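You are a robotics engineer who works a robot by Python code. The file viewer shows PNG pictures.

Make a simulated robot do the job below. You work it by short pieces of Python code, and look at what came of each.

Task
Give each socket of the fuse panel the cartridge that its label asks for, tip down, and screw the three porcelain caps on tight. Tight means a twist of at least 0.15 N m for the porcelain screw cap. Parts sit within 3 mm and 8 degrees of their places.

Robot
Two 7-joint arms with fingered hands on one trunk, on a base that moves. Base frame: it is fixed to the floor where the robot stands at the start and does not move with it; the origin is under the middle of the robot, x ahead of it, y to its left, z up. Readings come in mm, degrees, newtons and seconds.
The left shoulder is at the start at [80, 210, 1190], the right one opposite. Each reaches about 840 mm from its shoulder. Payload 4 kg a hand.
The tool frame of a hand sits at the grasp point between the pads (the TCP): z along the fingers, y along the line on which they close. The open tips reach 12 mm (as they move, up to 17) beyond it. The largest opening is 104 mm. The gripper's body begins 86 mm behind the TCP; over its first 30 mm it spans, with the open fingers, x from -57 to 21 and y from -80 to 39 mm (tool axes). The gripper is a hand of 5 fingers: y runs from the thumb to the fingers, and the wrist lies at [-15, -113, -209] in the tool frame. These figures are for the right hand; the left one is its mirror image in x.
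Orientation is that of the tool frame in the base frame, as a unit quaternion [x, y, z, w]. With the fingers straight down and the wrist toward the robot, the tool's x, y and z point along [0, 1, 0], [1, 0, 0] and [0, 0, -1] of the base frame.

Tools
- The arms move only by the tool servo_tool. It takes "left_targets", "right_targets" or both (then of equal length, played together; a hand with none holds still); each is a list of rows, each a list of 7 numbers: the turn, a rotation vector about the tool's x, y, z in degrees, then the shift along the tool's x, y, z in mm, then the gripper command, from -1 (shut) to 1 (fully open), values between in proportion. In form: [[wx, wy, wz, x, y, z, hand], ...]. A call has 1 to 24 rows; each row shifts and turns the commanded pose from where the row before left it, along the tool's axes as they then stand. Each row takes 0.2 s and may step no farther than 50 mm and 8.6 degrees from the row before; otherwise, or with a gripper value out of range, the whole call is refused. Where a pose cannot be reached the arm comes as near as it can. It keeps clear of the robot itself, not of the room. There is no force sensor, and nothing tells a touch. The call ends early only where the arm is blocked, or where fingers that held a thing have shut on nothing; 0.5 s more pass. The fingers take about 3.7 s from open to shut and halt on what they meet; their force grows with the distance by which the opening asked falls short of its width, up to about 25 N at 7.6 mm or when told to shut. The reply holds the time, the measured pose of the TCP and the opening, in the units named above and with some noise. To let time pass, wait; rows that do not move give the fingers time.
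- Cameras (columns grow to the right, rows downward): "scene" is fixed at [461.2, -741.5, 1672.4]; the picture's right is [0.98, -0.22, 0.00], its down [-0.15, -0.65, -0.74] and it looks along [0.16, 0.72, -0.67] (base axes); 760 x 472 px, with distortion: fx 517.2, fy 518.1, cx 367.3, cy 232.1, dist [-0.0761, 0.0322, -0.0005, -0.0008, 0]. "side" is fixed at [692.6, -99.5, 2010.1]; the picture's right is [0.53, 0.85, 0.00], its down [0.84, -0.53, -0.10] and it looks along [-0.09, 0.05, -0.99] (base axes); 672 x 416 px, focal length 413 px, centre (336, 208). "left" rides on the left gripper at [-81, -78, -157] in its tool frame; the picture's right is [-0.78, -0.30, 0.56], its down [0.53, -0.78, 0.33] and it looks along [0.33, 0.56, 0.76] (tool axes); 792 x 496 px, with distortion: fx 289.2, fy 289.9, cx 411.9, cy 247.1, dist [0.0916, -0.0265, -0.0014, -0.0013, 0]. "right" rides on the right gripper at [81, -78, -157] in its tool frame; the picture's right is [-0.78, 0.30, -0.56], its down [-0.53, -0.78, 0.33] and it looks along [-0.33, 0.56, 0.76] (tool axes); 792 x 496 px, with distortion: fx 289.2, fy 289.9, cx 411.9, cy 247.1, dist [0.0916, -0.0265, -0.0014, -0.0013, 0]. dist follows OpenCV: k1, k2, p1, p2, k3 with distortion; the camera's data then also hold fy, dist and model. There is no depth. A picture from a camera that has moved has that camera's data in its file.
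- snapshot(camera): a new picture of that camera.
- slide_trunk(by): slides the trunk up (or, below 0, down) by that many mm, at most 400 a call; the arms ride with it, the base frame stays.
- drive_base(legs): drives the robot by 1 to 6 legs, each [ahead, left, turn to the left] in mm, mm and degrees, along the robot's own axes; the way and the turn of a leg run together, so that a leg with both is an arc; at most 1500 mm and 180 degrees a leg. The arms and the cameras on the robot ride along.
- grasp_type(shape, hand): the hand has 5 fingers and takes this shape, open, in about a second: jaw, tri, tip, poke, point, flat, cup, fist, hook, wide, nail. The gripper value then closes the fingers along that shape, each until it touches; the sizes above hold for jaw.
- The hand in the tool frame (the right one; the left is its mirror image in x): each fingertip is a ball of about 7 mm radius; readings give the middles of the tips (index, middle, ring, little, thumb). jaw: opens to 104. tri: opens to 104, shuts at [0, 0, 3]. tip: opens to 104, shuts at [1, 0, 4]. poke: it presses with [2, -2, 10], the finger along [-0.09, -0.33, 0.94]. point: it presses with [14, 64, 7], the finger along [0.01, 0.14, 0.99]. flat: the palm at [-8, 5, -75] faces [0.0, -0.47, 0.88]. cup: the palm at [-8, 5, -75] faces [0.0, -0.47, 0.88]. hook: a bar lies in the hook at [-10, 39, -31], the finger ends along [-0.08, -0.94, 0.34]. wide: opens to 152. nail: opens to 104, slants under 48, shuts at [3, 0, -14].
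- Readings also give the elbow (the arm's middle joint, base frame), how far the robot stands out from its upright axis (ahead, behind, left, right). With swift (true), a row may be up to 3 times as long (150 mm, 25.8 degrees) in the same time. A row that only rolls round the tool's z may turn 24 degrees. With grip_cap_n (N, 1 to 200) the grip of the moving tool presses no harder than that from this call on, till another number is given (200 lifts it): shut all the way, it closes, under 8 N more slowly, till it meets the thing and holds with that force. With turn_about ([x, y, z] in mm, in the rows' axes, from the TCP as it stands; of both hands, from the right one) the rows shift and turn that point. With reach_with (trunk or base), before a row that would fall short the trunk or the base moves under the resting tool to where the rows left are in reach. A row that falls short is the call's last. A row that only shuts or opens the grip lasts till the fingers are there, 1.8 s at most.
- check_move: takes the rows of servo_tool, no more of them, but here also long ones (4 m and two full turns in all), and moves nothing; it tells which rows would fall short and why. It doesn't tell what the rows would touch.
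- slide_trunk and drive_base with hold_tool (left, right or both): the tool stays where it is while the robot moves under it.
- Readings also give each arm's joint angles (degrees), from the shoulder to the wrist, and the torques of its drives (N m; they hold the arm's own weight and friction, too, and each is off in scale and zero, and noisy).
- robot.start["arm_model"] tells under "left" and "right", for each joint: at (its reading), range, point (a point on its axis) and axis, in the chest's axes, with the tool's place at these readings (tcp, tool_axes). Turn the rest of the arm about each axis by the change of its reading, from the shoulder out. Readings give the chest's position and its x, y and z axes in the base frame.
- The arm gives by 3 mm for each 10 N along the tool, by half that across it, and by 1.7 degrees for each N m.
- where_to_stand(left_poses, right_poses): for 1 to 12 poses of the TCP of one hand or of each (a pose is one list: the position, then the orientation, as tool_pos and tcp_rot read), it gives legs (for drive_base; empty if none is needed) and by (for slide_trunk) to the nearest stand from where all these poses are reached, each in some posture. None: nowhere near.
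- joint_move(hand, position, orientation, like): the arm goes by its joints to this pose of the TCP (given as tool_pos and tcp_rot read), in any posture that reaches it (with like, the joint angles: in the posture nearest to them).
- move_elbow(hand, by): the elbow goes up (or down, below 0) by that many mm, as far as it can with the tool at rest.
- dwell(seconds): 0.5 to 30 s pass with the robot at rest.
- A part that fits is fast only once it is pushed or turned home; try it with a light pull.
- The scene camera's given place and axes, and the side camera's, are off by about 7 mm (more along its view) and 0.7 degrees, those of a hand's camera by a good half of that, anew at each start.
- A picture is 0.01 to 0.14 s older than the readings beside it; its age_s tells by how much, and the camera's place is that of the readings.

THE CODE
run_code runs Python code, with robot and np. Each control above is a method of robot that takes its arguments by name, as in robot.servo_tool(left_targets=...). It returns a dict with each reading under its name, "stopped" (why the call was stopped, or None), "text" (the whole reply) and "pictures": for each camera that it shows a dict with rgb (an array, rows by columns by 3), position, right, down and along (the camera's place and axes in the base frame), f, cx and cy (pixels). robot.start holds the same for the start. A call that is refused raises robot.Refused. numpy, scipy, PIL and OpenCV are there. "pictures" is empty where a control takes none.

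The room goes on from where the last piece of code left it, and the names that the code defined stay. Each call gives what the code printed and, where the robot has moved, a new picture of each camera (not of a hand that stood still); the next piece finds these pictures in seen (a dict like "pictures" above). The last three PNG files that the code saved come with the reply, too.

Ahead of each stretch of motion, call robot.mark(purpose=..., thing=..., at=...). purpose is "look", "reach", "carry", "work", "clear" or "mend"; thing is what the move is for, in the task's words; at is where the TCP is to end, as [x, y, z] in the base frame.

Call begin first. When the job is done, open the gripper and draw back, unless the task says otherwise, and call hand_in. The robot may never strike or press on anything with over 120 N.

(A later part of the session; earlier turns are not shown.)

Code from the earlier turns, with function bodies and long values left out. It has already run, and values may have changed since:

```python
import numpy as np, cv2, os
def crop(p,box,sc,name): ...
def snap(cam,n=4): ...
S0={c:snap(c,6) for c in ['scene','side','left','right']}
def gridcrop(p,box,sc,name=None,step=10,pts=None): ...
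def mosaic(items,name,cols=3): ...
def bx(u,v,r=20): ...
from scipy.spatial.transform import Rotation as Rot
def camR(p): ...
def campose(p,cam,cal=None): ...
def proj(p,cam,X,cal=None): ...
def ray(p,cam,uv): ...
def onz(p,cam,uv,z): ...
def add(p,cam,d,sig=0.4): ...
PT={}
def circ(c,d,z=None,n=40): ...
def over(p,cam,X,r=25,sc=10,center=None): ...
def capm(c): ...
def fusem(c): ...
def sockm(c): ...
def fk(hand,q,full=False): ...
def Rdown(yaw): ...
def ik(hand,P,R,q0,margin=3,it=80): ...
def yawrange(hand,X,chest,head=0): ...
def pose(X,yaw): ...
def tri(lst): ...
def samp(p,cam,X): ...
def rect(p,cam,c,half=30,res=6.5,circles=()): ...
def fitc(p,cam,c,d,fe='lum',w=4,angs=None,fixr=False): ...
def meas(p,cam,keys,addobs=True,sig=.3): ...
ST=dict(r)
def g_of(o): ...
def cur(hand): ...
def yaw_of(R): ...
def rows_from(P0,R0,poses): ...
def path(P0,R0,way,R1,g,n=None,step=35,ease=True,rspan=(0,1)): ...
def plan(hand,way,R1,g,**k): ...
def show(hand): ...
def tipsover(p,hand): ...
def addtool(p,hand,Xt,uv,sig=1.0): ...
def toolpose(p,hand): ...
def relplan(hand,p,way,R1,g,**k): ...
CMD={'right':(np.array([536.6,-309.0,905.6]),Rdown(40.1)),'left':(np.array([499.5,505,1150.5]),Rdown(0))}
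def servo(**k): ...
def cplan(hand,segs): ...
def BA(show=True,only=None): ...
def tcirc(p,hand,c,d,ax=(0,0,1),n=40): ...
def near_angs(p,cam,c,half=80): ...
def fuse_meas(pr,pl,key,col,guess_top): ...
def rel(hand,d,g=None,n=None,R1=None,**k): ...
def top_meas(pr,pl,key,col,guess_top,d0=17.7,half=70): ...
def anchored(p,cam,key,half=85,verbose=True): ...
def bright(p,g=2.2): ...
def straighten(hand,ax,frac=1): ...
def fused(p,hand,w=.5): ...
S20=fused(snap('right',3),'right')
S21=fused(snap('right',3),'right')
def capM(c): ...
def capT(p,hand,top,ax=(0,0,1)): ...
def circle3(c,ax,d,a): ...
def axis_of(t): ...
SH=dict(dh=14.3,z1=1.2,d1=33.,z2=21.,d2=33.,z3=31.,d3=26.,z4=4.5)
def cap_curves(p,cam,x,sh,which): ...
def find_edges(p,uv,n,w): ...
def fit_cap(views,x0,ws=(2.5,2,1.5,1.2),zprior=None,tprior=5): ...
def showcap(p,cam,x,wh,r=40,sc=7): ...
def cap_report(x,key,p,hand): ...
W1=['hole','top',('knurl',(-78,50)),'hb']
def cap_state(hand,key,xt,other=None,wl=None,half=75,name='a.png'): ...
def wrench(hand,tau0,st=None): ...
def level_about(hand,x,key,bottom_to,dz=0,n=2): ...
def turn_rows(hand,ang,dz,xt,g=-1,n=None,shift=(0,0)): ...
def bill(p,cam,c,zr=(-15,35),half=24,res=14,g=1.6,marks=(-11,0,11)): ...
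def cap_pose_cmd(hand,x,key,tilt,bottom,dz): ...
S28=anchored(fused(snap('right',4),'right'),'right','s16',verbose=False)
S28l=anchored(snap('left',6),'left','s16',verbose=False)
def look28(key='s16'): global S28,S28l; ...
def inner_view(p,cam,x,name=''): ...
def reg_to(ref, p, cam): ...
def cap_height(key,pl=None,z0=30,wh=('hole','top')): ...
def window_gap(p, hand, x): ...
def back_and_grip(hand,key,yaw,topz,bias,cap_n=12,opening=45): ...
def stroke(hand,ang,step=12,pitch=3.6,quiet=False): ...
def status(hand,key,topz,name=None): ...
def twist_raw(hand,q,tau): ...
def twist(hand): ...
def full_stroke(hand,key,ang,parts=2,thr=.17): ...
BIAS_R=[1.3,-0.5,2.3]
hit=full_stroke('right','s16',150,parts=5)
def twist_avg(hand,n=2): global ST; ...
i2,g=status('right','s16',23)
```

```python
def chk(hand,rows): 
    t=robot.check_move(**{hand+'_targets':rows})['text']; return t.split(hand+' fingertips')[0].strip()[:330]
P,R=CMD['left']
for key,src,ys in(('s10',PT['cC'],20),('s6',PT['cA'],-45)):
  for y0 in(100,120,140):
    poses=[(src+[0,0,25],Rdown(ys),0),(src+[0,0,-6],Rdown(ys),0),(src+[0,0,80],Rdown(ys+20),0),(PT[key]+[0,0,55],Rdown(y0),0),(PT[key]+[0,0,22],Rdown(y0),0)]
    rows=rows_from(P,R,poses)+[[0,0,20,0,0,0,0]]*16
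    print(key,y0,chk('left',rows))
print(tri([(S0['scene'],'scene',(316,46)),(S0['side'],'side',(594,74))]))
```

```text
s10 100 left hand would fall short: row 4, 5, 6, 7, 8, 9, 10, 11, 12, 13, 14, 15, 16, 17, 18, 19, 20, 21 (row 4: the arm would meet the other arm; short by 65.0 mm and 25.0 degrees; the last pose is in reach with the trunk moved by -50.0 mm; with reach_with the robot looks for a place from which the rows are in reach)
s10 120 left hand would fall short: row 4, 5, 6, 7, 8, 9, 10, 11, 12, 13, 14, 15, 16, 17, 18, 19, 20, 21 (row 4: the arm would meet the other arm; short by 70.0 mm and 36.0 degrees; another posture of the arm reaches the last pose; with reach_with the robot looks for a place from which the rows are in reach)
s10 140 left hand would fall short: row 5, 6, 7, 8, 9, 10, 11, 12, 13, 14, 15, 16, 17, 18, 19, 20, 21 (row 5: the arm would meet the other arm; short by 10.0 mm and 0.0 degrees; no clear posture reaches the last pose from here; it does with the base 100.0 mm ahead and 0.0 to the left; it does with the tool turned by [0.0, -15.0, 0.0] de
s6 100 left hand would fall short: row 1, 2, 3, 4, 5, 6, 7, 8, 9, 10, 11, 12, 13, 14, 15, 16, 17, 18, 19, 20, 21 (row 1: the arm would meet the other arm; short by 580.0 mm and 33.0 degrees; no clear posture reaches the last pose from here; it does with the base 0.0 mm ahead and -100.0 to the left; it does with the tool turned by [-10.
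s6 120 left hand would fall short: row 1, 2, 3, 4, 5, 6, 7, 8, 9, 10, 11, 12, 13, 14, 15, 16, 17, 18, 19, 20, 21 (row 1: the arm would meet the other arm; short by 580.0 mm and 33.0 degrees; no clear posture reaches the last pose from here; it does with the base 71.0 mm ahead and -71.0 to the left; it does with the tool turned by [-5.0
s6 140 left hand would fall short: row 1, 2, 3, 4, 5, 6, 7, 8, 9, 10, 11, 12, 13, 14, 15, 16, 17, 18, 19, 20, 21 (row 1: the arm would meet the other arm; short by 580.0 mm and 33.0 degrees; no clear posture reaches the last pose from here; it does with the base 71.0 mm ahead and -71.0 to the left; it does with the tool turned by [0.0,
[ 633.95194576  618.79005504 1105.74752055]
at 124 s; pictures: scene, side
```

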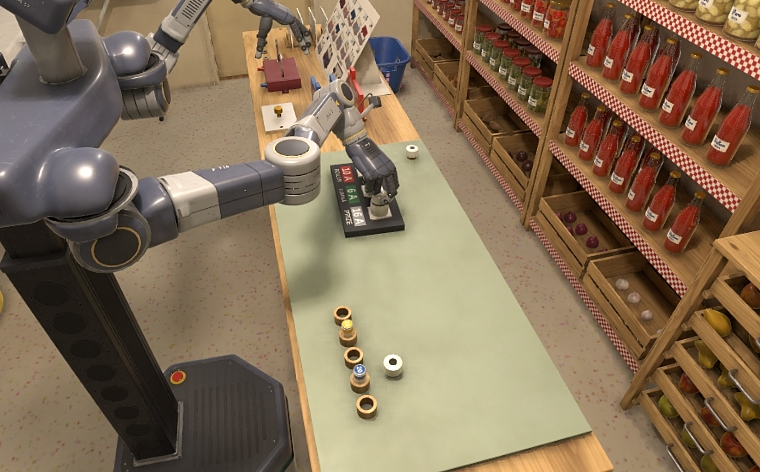

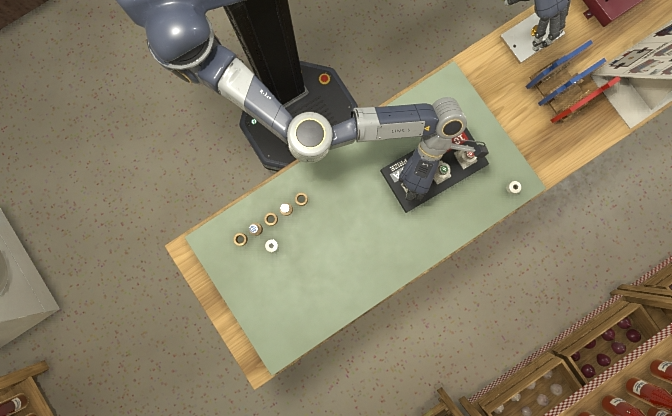

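```python
robot.mark(purpose='clear',thing='porcelain cap',at=[666,167,970])
G=g_of(50)
servo(right_targets=[[0,0,0,0,0,0,G]],quiet=True,grip_cap_n=14)
Rg=Rdown(-10)
tgt=PT['cA']+[0.5,0,20]
P,R=CMD['right']
rows=cplan('right',[([P+[0,0,14]],R,G,dict(n=1)),([P+[0,-2,36]],R,G,dict(n=1)),([P+[-5,-30,46],tgt+[6,32,32],tgt],Rg,G,dict(n=13))])
print(chk('right',rows))
robot.mark(purpose='reach',thing='porcelain cap',at=[595,-244,888])
servo(right_targets=rows)
def free_cap(hand,c0,wh=('hole','top','knurl')):
    p=fused(snap(hand,3),hand); P,R=toolpose(p,hand)
    c=fitc(p,hand,c0,14.3,'lum')[0]; x,e=fit_cap([(p,hand,wh)],np.r_[c,0,0],zprior=2)
    print('cap',x.round(1),'err %.2f'%e,'TCP',P.round(1),'in tool',(R.T@(x[:3]-P)).round(1),np.degrees(R.T@axis_of(x[3:]))[:2].round(1))
    showcap(p,hand,x,wh,60,6).save('a.png'); return x,P,R,e
x,P,R,e=free_cap('right',PT['cA'])
S30s=snap('scene',6); gridcrop(S30s,(335,140,415,230),9,'b.png')
print(cap_height('s16',z0=25))
```

```text
every row is in reach
right t 130.1 [ 593.5 -245.4  916.8] yaw -10.3 tilt [ 0.15 -0.18] open 50.1 stop None
   tips [9.3, 31.8, 3.7] [-7.9, 32.3, 4.1] [-1.0, -34.4, 3.0] 
   q [74.0, 86.9, -103.3, 110.4, 49.6, -56.4, 61.0] tau [-0.69, 9.65, 5.38, 1.26, -0.72, 0.48, 0.1] chest [113.8, 68.6, 1195.5]
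   cmd [ 594.8 -244.   914.1] yaw -10.0 tilt [ 0. -0.]
cap [ 594.8 -243.5  894.2   -0.2   -0.1] err 0.10 TCP [ 593.4 -245.1  917.4] in tool [ 1.8  1.  23.2] [-0.  -0.4]
(np.float64(22.57), 72, 0.99)
at 130 s; pictures: scene, right, side, a.png, b.png
```

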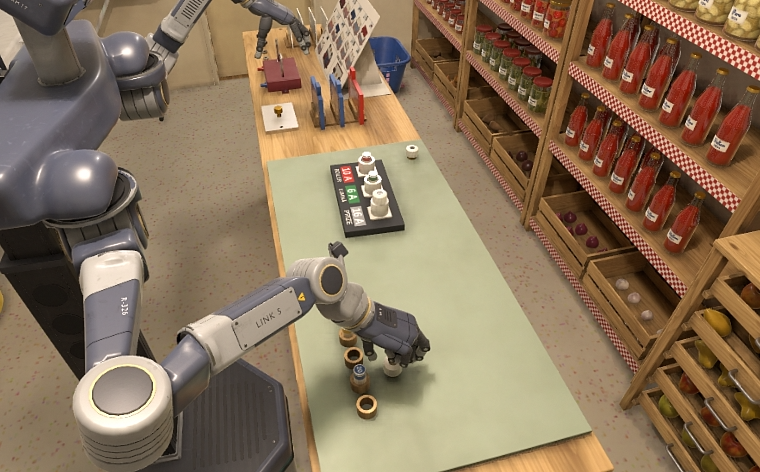

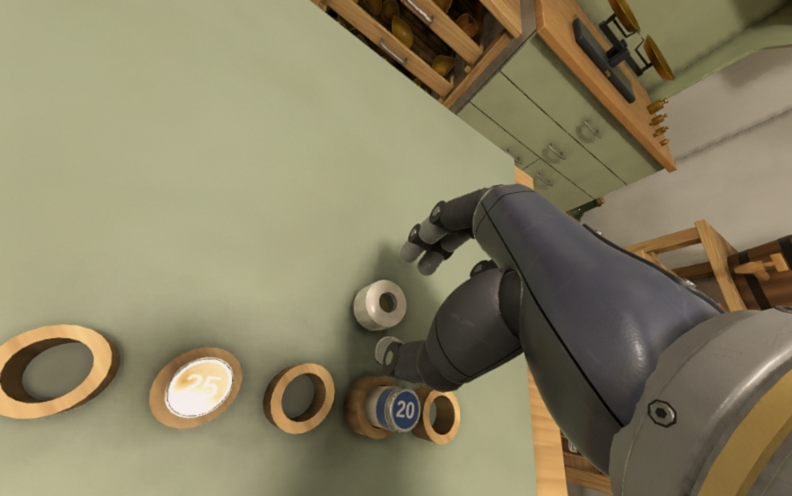

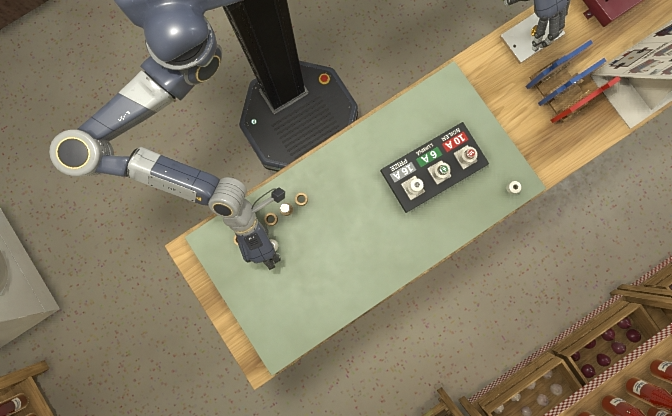

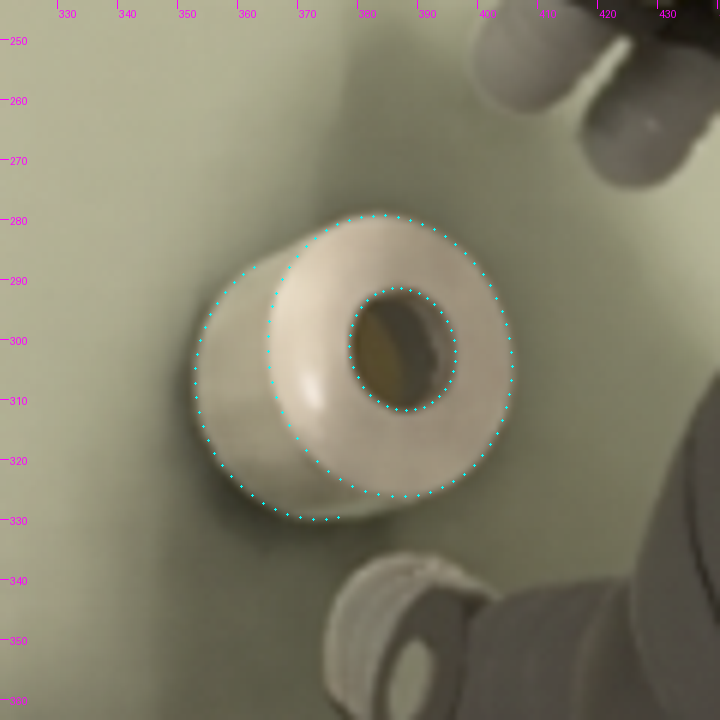

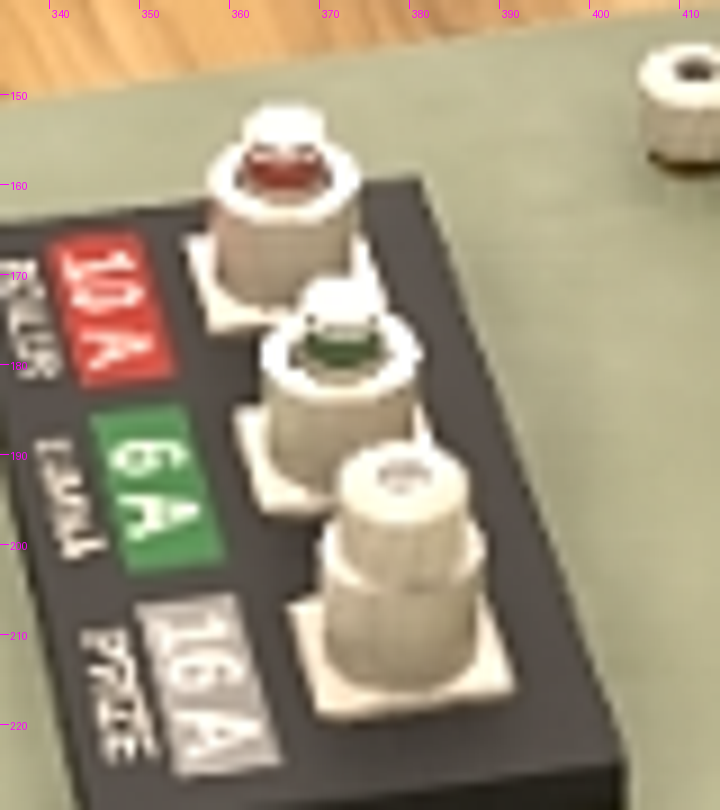

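```python
d=(x[:3]-P)*[.55,.55,1]+[0,0,-5.8]
G=g_of(45)
servo(right_targets=rel('right',d,g=G,n=4,R1=Rdown(-28),rspan=(0,.75)))
x,P,R,e=free_cap('right',x[:3]); off=R.T@(x[:3]-P)
if np.hypot(off[0],off[1])<2.5:
    servo(right_targets=[[0,0,0,0,0,0,-1]],grip_cap_n=14)
    x,P,R,e=free_cap('right',x[:3],W1); xt=(R.T@(x[:3]-P),R.T@axis_of(x[3:]))
```

```text
right t 131.2 [ 595.8 -244.1  888.5] yaw -28.4 tilt [ 0.37 -0.18] open 43.4 stop None
   tips [9.4, 29.2, 3.6] [-7.6, 28.3, 3.9] [0.3, -29.7, 3.0] 
   q [67.5, 80.3, -105.2, 108.9, 37.7, -70.5, 82.7] tau [-0.51, 10.4, 5.32, 2.01, -0.86, 0.3, 0.03] chest [114.0, 68.7, 1196.0]
   cmd [ 595.6 -243.2  885.1] yaw -28.0 tilt [-0. -0.]
cap [ 595.6 -242.9  893.9   -0.1    0. ] err 0.19 TCP [ 596.7 -243.3  889.1] in tool [-0.2 -1.1 -4.8] [-0.1 -0.5]
right t 132.9 [ 596.5 -243.2  887.9] yaw -28.2 tilt [ 0.27 -0.24] open 29.6 stop None
   tips [7.7, 19.1, 2.9] [-8.7, 18.9, 2.6] [0.3, -23.2, 3.6] 
   q [67.5, 80.3, -105.2, 108.9, 37.7, -70.5, 82.7] tau [-0.33, 9.89, 5.13, 1.71, -0.95, 0.3, 0.06] chest [113.9, 68.8, 1196.0]
   cmd [ 595.6 -243.2  885.1] yaw -28.0 tilt [-0. -0.]
cap [ 595.2 -243.5  894.3   -0.1    0.6] err 0.19 TCP [ 596.8 -242.9  888.5] in tool [-1.3 -1.1 -5.8] [ 0.5 -0.8]
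at 133 s; pictures: scene, right, side, a.png
```

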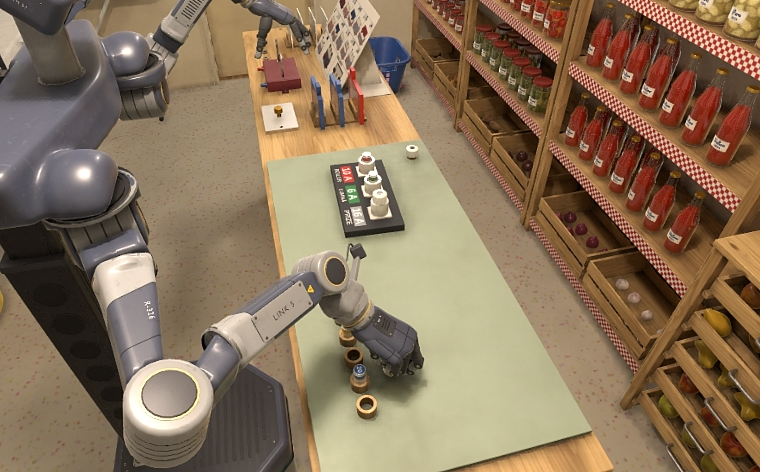

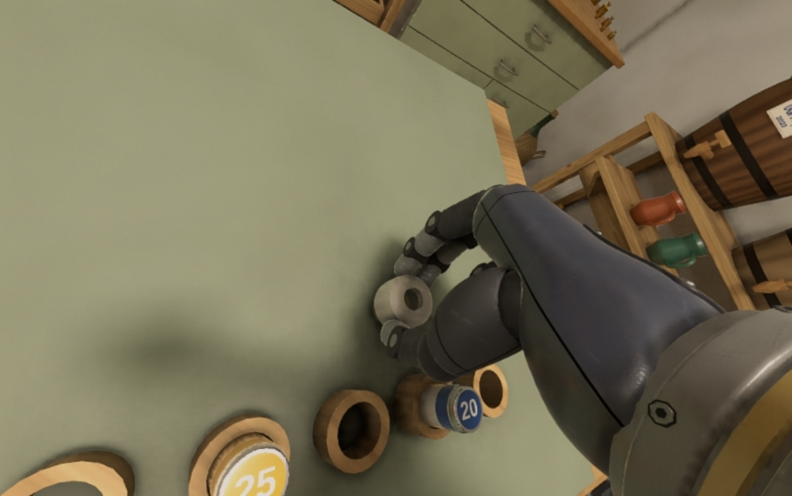

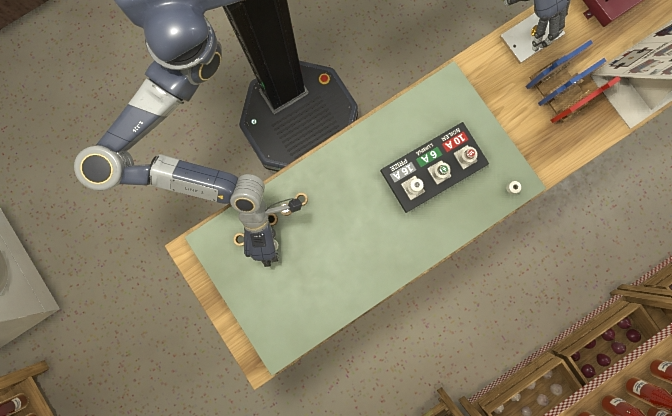

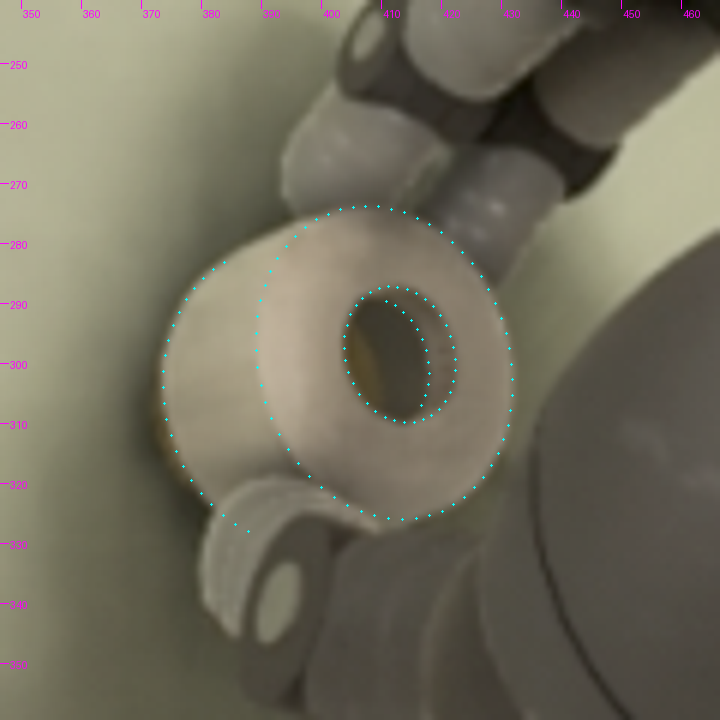

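```python
for k,col in(('s6','green'),('s10','red')):
    l=[]
    for p,cam in((S28,'right'),(S21,'right'),(S20,'right'),(snap('left',4),'left')):
        if k=='s10' and p is S28: continue
        a=anchored(p,cam,k,85,False); c=fitc(a,cam,PT[k]+[0,0,18.6],17.7,col,w=3)[0]; l.append((a,cam,proj(a,cam,c)[0]))
    print(k,'head',(tri(l)-PT[k]).round(2))
robot.mark(purpose='carry',thing='porcelain cap',at=[669,252,946])
P,R=CMD['right']
servo(right_targets=cplan('right',[([P+[0,0,8]],R,-1,dict(n=1)),([P+[1,1,30]],R,-1,dict(n=1)),([P+[4,16,62],P+[14,90,85]],Rdown(-4),-1,dict(n=4,ease=False))]))
Pa,Ra=cur('right'); b0=np.array(ST['robot x, y, heading'])
ST=dict(robot.drive_base(legs=[[-3,130,0]])); b1=np.array(ST['robot x, y, heading']); print(b0,b1,ST['stopped']); show('right'); show('left')
Q=Rot.from_euler('z',b1[2]-b0[2],degrees=True).as_matrix()
for h in CMD: CMD[h]=(Q@(CMD[h][0]-np.r_[b0[:2],0])+np.r_[b1[:2],0],Q@CMD[h][1]); print(h,CMD[h][0],yaw_of(CMD[h][1]))
```

```text
s6 head [ 0.93 -0.18 18.5 ]
s10 head [ 0.27 -0.27 18.55]
right t 134.8 [ 609.8 -153.1  974.2] yaw -4.1 tilt [ 0.32 -0.01] open 29.2 stop None
   tips [7.7, 19.1, 2.9] [-8.7, 19.7, 3.6] [-0.6, -22.7, 2.3] 
   q [59.8, 90.6, -93.2, 112.3, 56.2, -67.8, 64.2] tau [0.21, 9.94, 5.57, 0.65, -0.85, 0.58, 0.09] chest [113.6, 68.4, 1197.1]
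   cmd [ 609.6 -153.2  970.1] yaw -4.0 tilt [ 0. -0.]
[114.2  67.4   0.1] [107.6 202.1   0. ] None
right t 136.7 [606.3 -22.3 973.8] yaw -4.1 tilt [ 0.32 -0.01] open 29.2 stop None
   tips [7.7, 19.1, 2.9] [-8.7, 19.7, 3.6] [-0.6, -22.7, 2.3] 
   q [59.8, 90.6, -93.2, 112.3, 56.1, -67.8, 64.2] tau [-0.4, 10.34, 5.39, 0.19, -0.78, 0.5, 0.06] chest [109.6, 200.7, 1194.4]
left t 136.7 [ 496.5  636.7 1150.9] yaw -0.0 tilt [-0.16 -0.16] open 103.8 stop None
   tips [-5.6, 57.8, 2.9] [11.5, 59.0, 3.8] [0.2, -58.0, 1.9] 
   q [89.0, 83.0, -43.9, 101.1, 85.6, -99.9, 6.7] tau [0.65, 9.71, 3.56, -0.25, -0.04, 0.8, 0.08] chest [109.6, 200.7, 1194.4]
right [602.63177309 -19.31496102 970.05705374] -4.0999999999999455
left [ 493.66316885  639.02685848 1150.5       ] -0.1
at 137 s; pictures: scene, right, left, side
```

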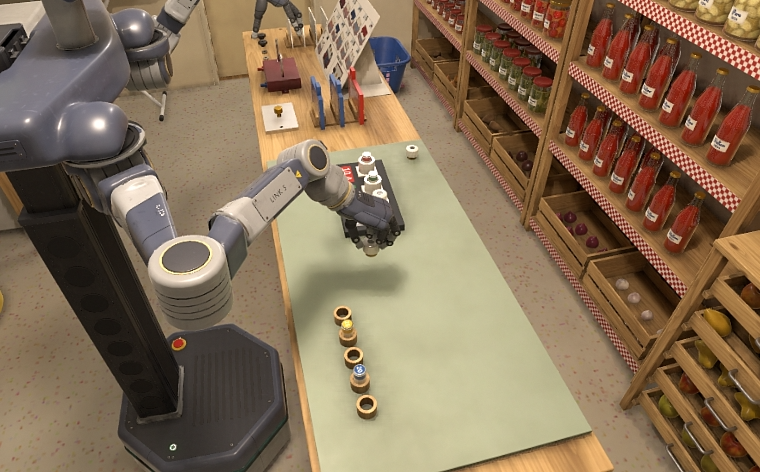

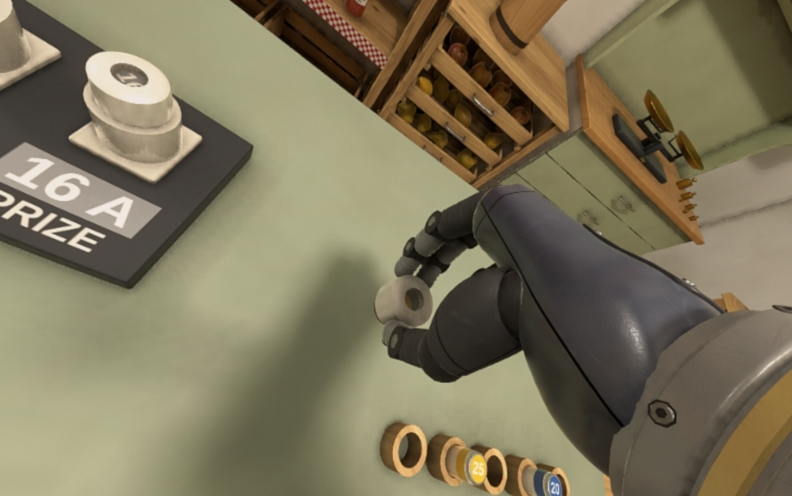

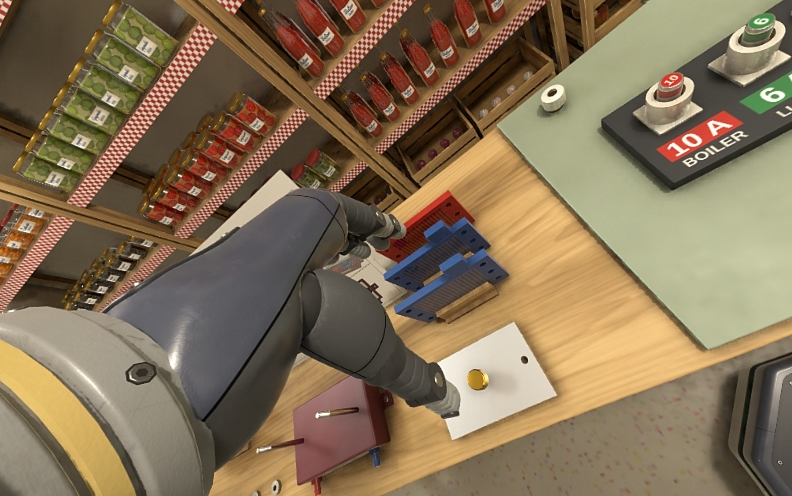

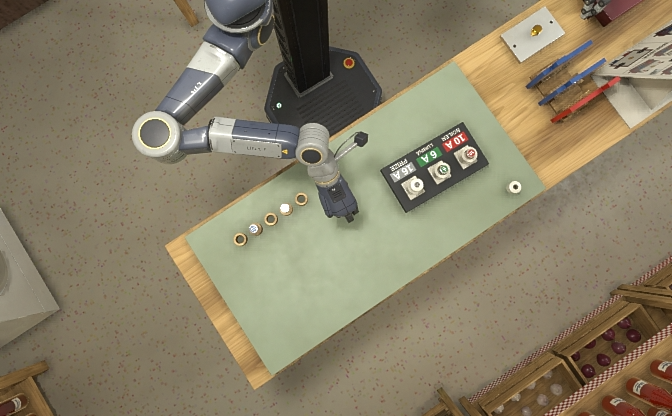

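```python
CMD['right']=(np.array([606.1,-22.4,970.1]),Rdown(-4)); CMD['left']=(np.array([496.1,635.9,1150.5]),Rdown(0))
HEAD={'s6':np.array([.9,-.2]),'s10':np.array([.3,-.3])}
P,R=CMD['right']
p=fused(snap('right',3),'right'); Pt,Rt=toolpose(p,'right'); x,e=fit_cap([(p,'right',W1)],np.r_[Pt+Rt@xt[0],0,0],zprior=2); xt=(Rt.T@(x[:3]-Pt),Rt.T@axis_of(x[3:])); print(xt[0],np.degrees(xt[1][:2]),e)
Rp=Rdown(108); ax=Rp@xt[1]; Rp=Rot.from_rotvec(np.cross(ax,[0,0,-1])).as_matrix()@Rp
tgt=PT['s6']+np.r_[HEAD['s6'],18.5+5]-Rp@(xt[0]+xt[1]*30.7)-np.array([1.2,-1.0,2.8])
rows=cplan('right',[([P+[8,40,14],tgt+[-5,-28,12],tgt],Rp,-1,dict(n=18))])
print(chk('right',rows+[[0,0,0,0,0,25,-1]]+[[0,0,20,0,0,0,-1]]*11)); print(chk('right',rows+[[0,0,0,0,0,25,-1]]+[[0,0,-5,0,0,0,-1]]*5))
```

```text
[-1.9756461  -0.86172875 -5.45464298] [-0.00701171 -0.56422888] 0.15791316352788987
Traceback (most recent call last):
  File "code72", line 9, in <module>
    print(chk('right',rows+[[0,0,0,0,0,25,-1]]+[[0,0,20,0,0,0,-1]]*11)); print(chk('right',rows+[[0,0,0,0,0,25,-1]]+[[0,0,-5,0,0,0,-1]]*5))
          ~~~^^^^^^^^^^^^^^^^^^^^^^^^^^^^^^^^^^^^^^^^^^^^^^^^^^^^^^^^^
  File "code68", line 3, in chk
    t=robot.check_move(**{hand+'_targets':rows})['text']; return t.split(hand+' fingertips')[0].strip()[:330]
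      ~~~~~~~~~~~~~~~~^^^^^^^^^^^^^^^^^^^^^^^^^^
Refused: the rows must be a list of 1 to 24 entries
at 137 s; pictures: none, as the robot has not moved
```

```python
r0=rows_from(P,R,[(tgt,Rp,-1)])+[[0,0,0,0,0,25,-1]]
print(chk('right',r0+[[0,0,40,0,0,0,-1]]*4+[[0,0,10,0,0,0,-1]]*6)); print(chk('right',r0+[[0,0,-5,0,0,0,-1]]*6)); print(chk('right',rows))
```

```text
right hand would fall short: row 11, 12 (row 11: joint 4 at its end (1 is at the shoulder); short by 1.0 mm and 10.0 degrees; no clear posture reaches the last pose from here; it does with the base 100.0 mm ahead and 0.0 to the left; it does with the tool turned by [28.0, -11.0, 0.0] degrees about the base axes; with reach_with 
every row is in reach
every row is in reach
at 137 s; pictures: scene, side
```

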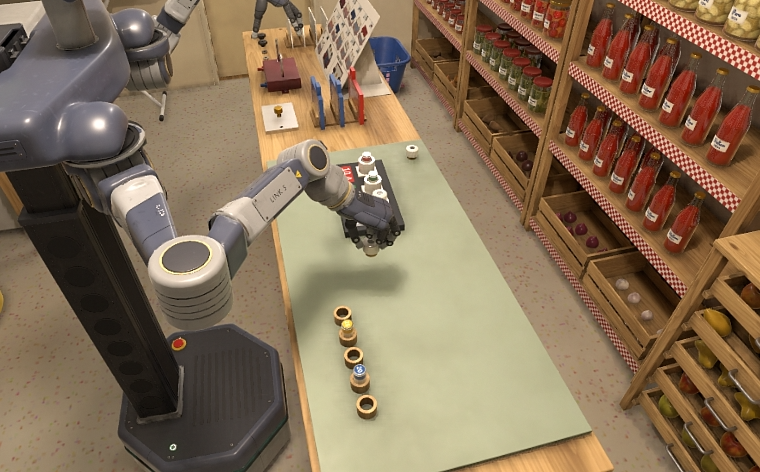

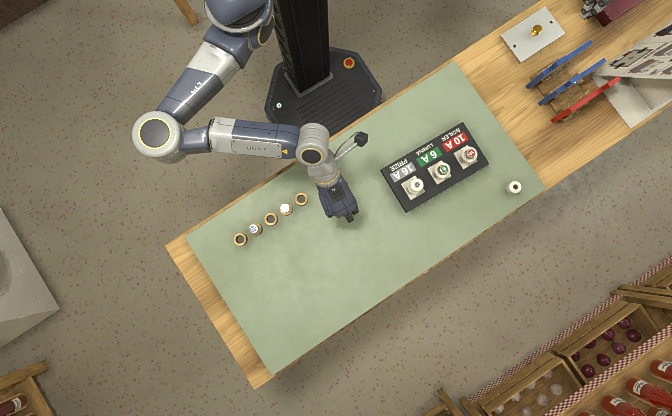

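```python
Rp=Rdown(112); ax=Rp@xt[1]; Rp=Rot.from_rotvec(np.cross(ax,[0,0,-1])).as_matrix()@Rp
tgt=PT['s6']+np.r_[HEAD['s6'],18.5+5]-Rp@(xt[0]+xt[1]*30.7)-np.array([1.2,-1.0,2.5])
rows=cplan('right',[([P+[8,40,16],tgt+[-5,-26,14],tgt],Rp,-1,dict(n=19))])
servo(right_targets=rows)
tau0=np.array(ST['right_joint torques'])
x,xt=cap_state('right','s6',xt); look28('s6')
S31s=snap('scene',6); X=np.r_[circle3(x[:3]+axis_of(x[3:])*30.7,axis_of(x[3:]),26.3,np.linspace(0,6.28,40)),circle3(x[:3]+axis_of(x[3:])*21.6,axis_of(x[3:]),33.5,np.linspace(0,6.28,40)),circ(PT['s6'],41),circ(PT['s6'],27.6)]
mosaic([over(S31s,'scene',X,20,15),over(bright(S28l,1.4),'left',X,30,10)],'c.png',2)
```

```text
right t 141.0 [667.9 250.5 972. ] yaw 111.9 tilt [-0.02  0.7 ] open 27.8 stop None
   tips [8.7, 18.6, 3.8] [-8.7, 19.7, 3.6] [-0.6, -22.7, 3.3] 
   q [1.4, 84.2, -75.4, 37.3, 111.4, -85.3, -77.5] tau [-0.16, 15.81, 3.98, 2.18, 0.79, 0.37, 0.16] chest [111.4, 200.6, 1189.3]
   cmd [666.7 253.2 966.7] yaw 112.0 tilt [-0.22  0.52]
right rim shift in/out [ 0.1  -1.52] [-0.08 -1.81] 0.08 0.06
err 0.14
top rel [-0.6  1.  57.1] tilt [0.5 0. ] shell bottom rel [-0.3  1.1 26.3] | in tool [-1.6 -1.1 -6.1] [-0.4 -0.9]
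at 141 s; pictures: scene, right, side, a.png, b.png, c.png
```

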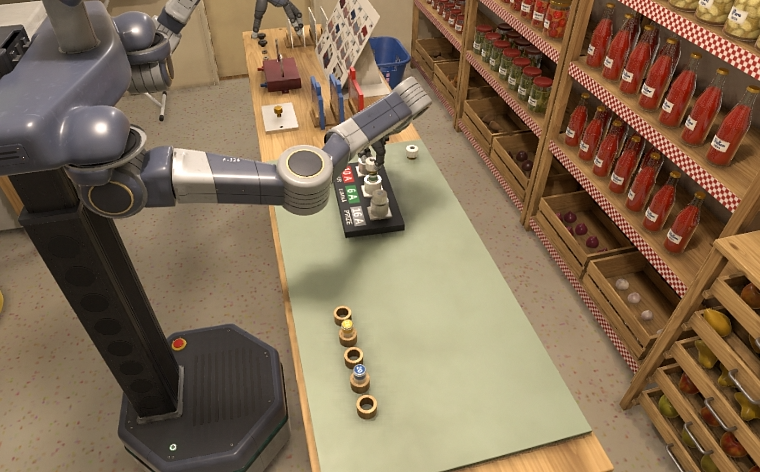

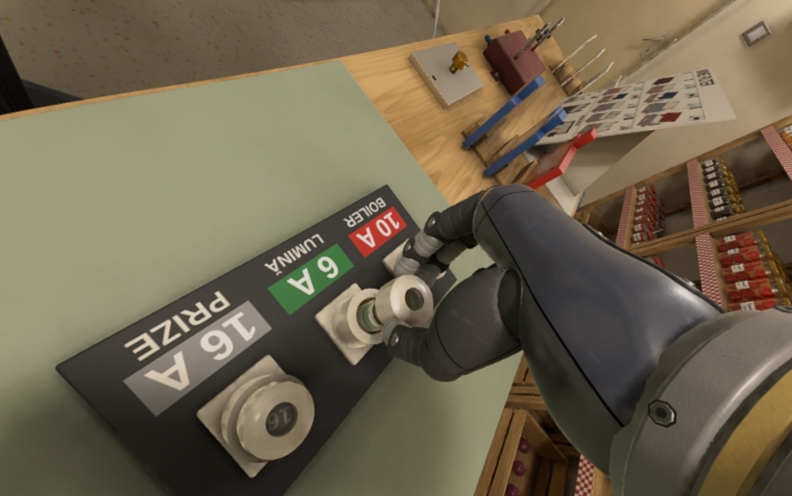

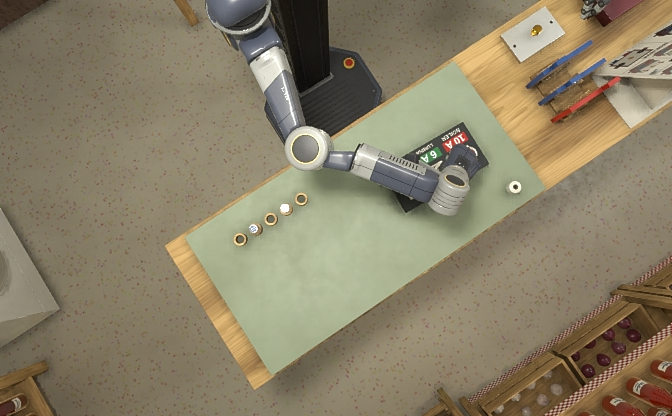

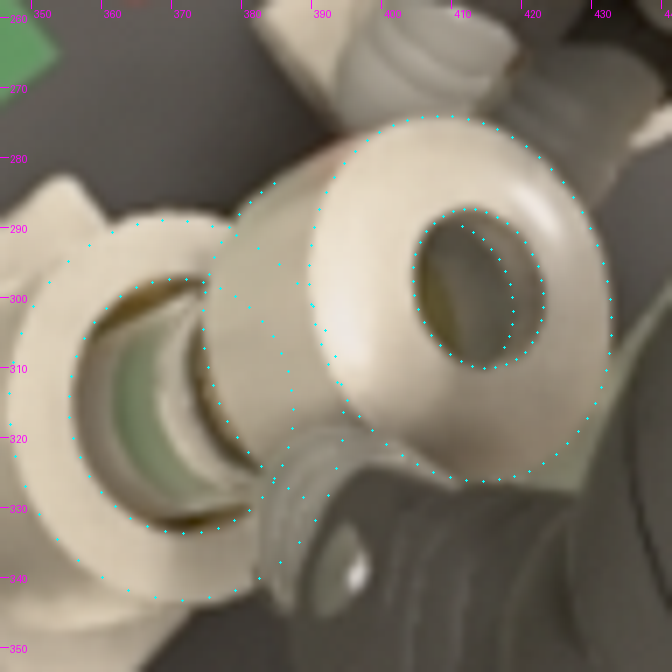

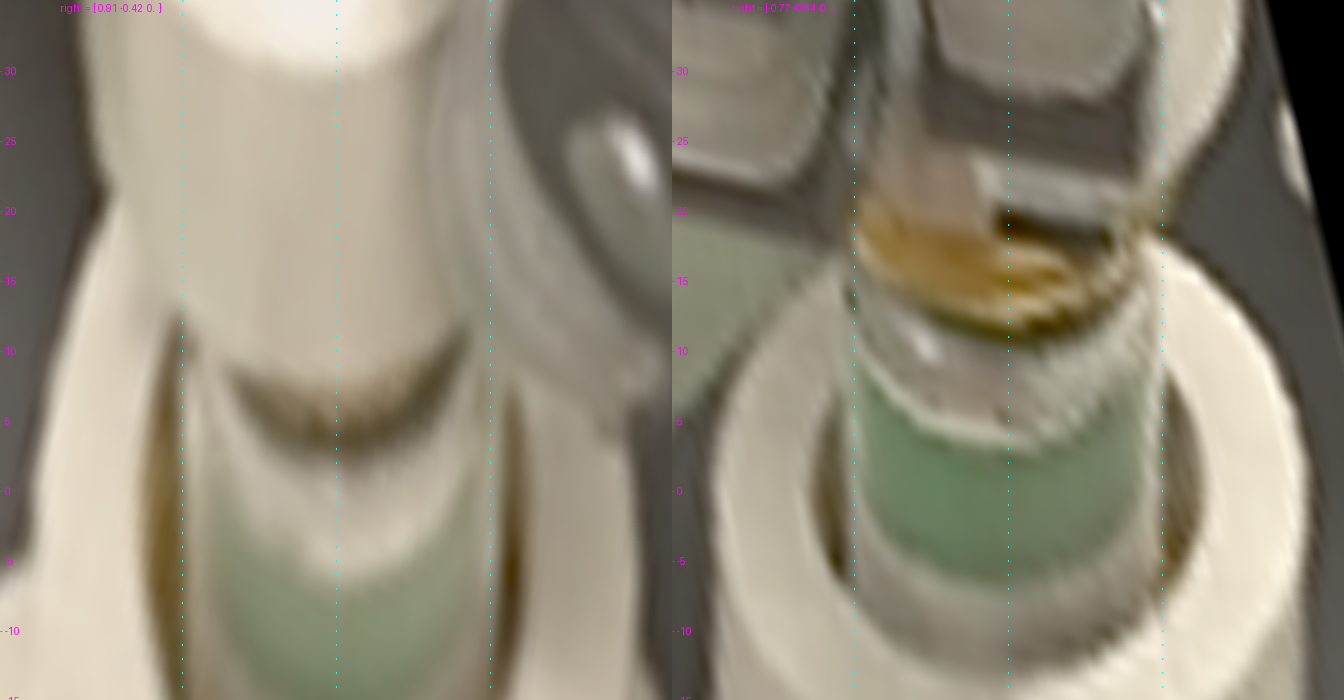

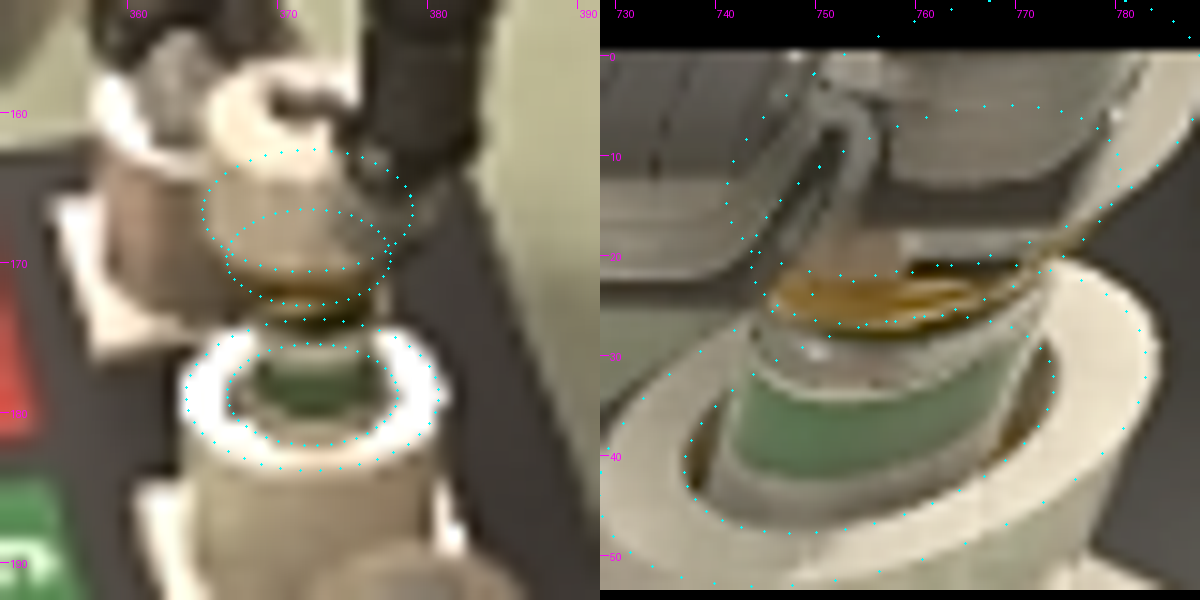

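```python
HEAD['s6']=np.array([.8,-.15])
def bot(x,key): return x[:3]+axis_of(x[3:])*SH['z3']-PT[key]
b=bot(x,'s6')
servo(right_targets=rel('right',np.r_[(HEAD['s6']-b[:2])*.9,20.3-b[2]],n=2,ease=False))
x,xt=cap_state('right','s6',xt); look28('s6'); print('F',wrench('right',tau0).round(2))
```

```text
right t 142.0 [668.4 252.5 963.7] yaw 111.8 tilt [-0.11  0.56] open 27.8 stop None
   tips [8.7, 18.6, 3.8] [-8.7, 19.7, 3.6] [-0.6, -22.7, 3.3] 
   q [1.2, 83.5, -75.4, 36.8, 111.1, -84.9, -78.1] tau [-0.49, 16.45, 4.13, 2.33, 0.85, 0.26, 0.11] chest [111.5, 201.0, 1189.3]
   cmd [667.7 252.1 960.7] yaw 112.0 tilt [-0.22  0.52]
right rim shift in/out [-0.48 -1.  ] [-0.7  -1.21] 0.0 0.04
err 0.11
top rel [ 0.7  1.1 48.7] tilt [0.7 0.2] shell bottom rel [ 1.1  1.3 18. ] | in tool [-1.9 -0.8 -5.5] [-0.6 -0.7]
F [-0.21 -0.17  0.72  0.09]
at 142 s; pictures: scene, right, side, a.png, b.png
```

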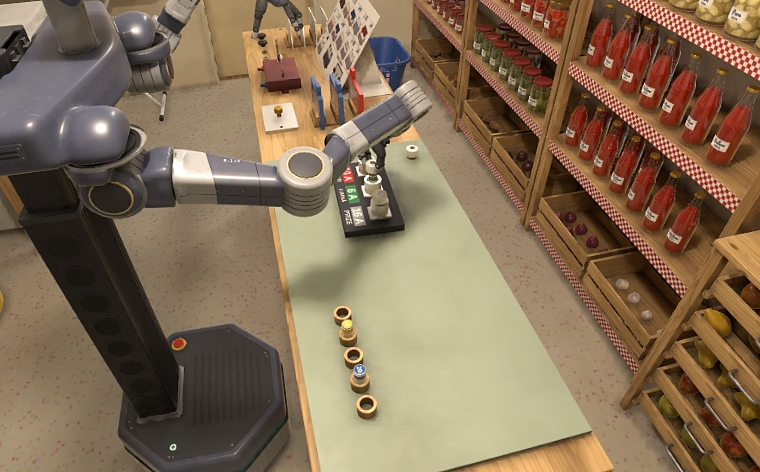

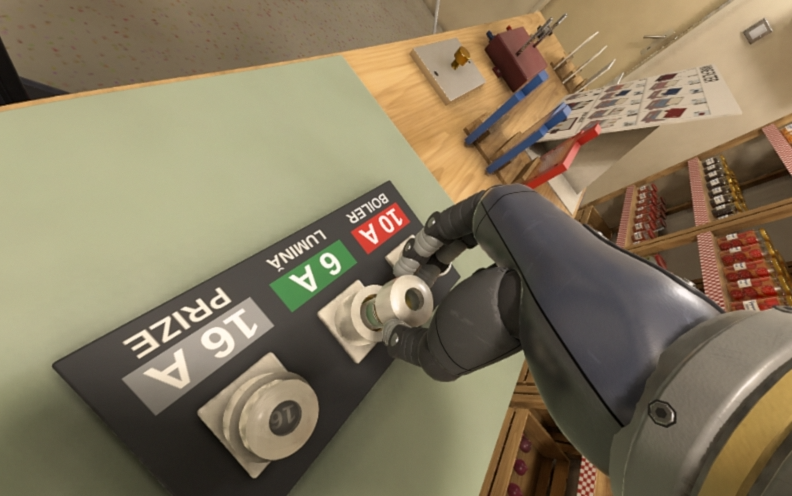

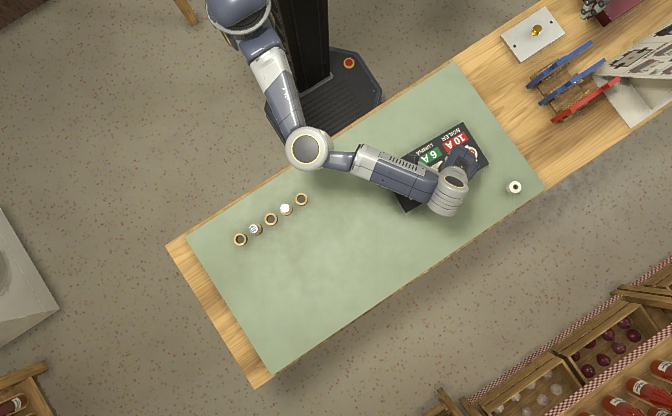

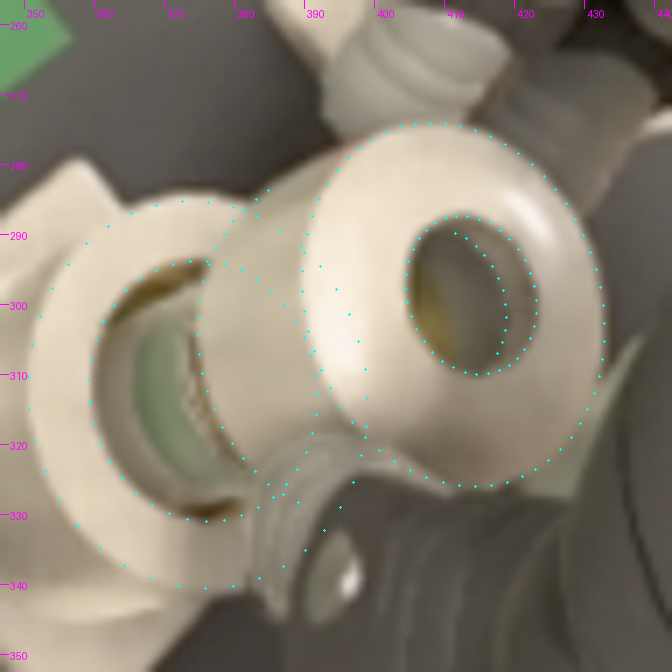

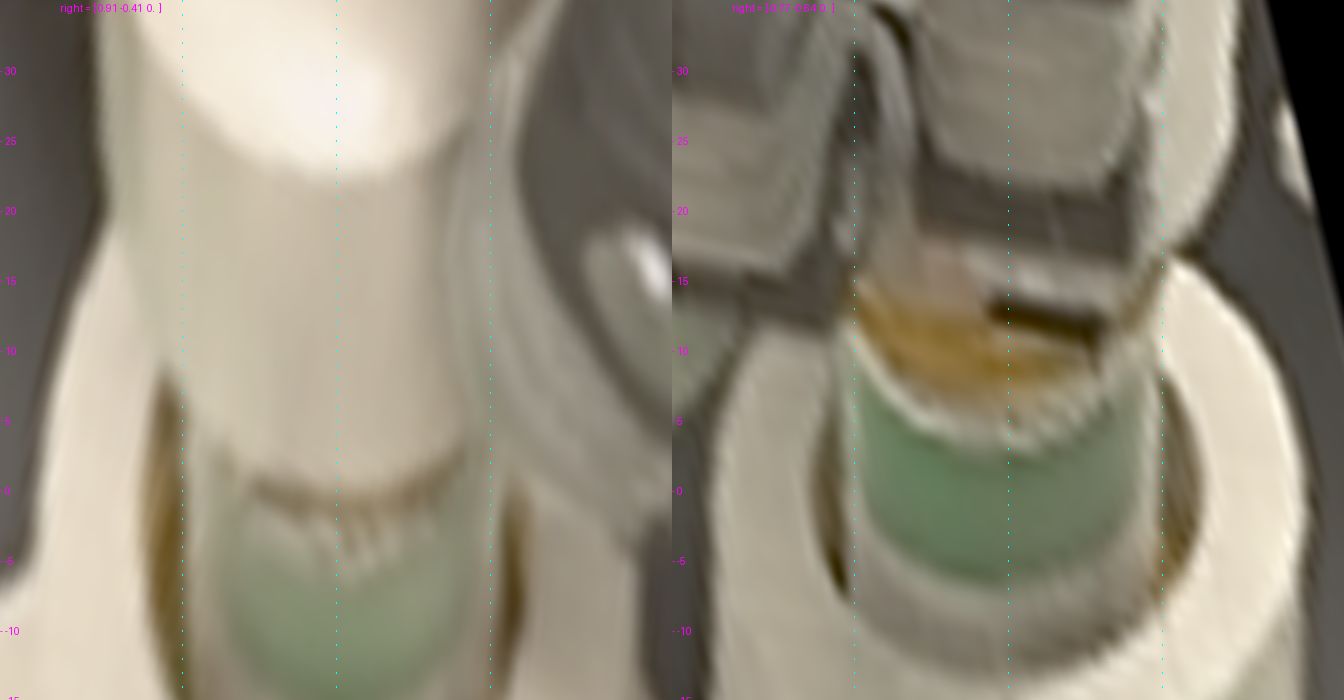

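```python
P,R=CMD['right']
servo(right_targets=cplan('right',[([P+[0,-1.0,-1]],R,-1,dict(n=1)),([P+[0,-1.0,-7]],R,-1,dict(n=3,ease=False))]))
x,xt=cap_state('right','s6',xt); look28('s6'); print('F',wrench('right',tau0).round(2))
```

```text
right t 143.3 [667.4 251.7 959.9] yaw 111.8 tilt [-0.13  0.68] open 27.8 stop None
   tips [9.4, 18.2, 4.0] [-8.7, 19.7, 3.6] [-0.6, -22.7, 3.3] 
   q [1.2, 83.0, -75.2, 36.7, 110.8, -84.7, -78.6] tau [0.42, 14.12, 3.12, 1.99, 0.24, 0.31, 0.04] chest [111.0, 201.1, 1189.3]
   cmd [667.7 251.1 953.7] yaw 112.0 tilt [-0.22  0.52]
right rim shift in/out [-0.54 -0.85] [-0.72 -1.13] 0.05 0.05
err 0.18
top rel [ 1.   0.5 45.4] tilt [-0.6  0.6] shell bottom rel [ 0.7  0.8 14.7] | in tool [-2.  -0.9 -5.9] [0.5 0. ]
F [ 0.57 -0.63 -3.27  0.09]
at 143 s; pictures: scene, right, side, a.png, b.png
```

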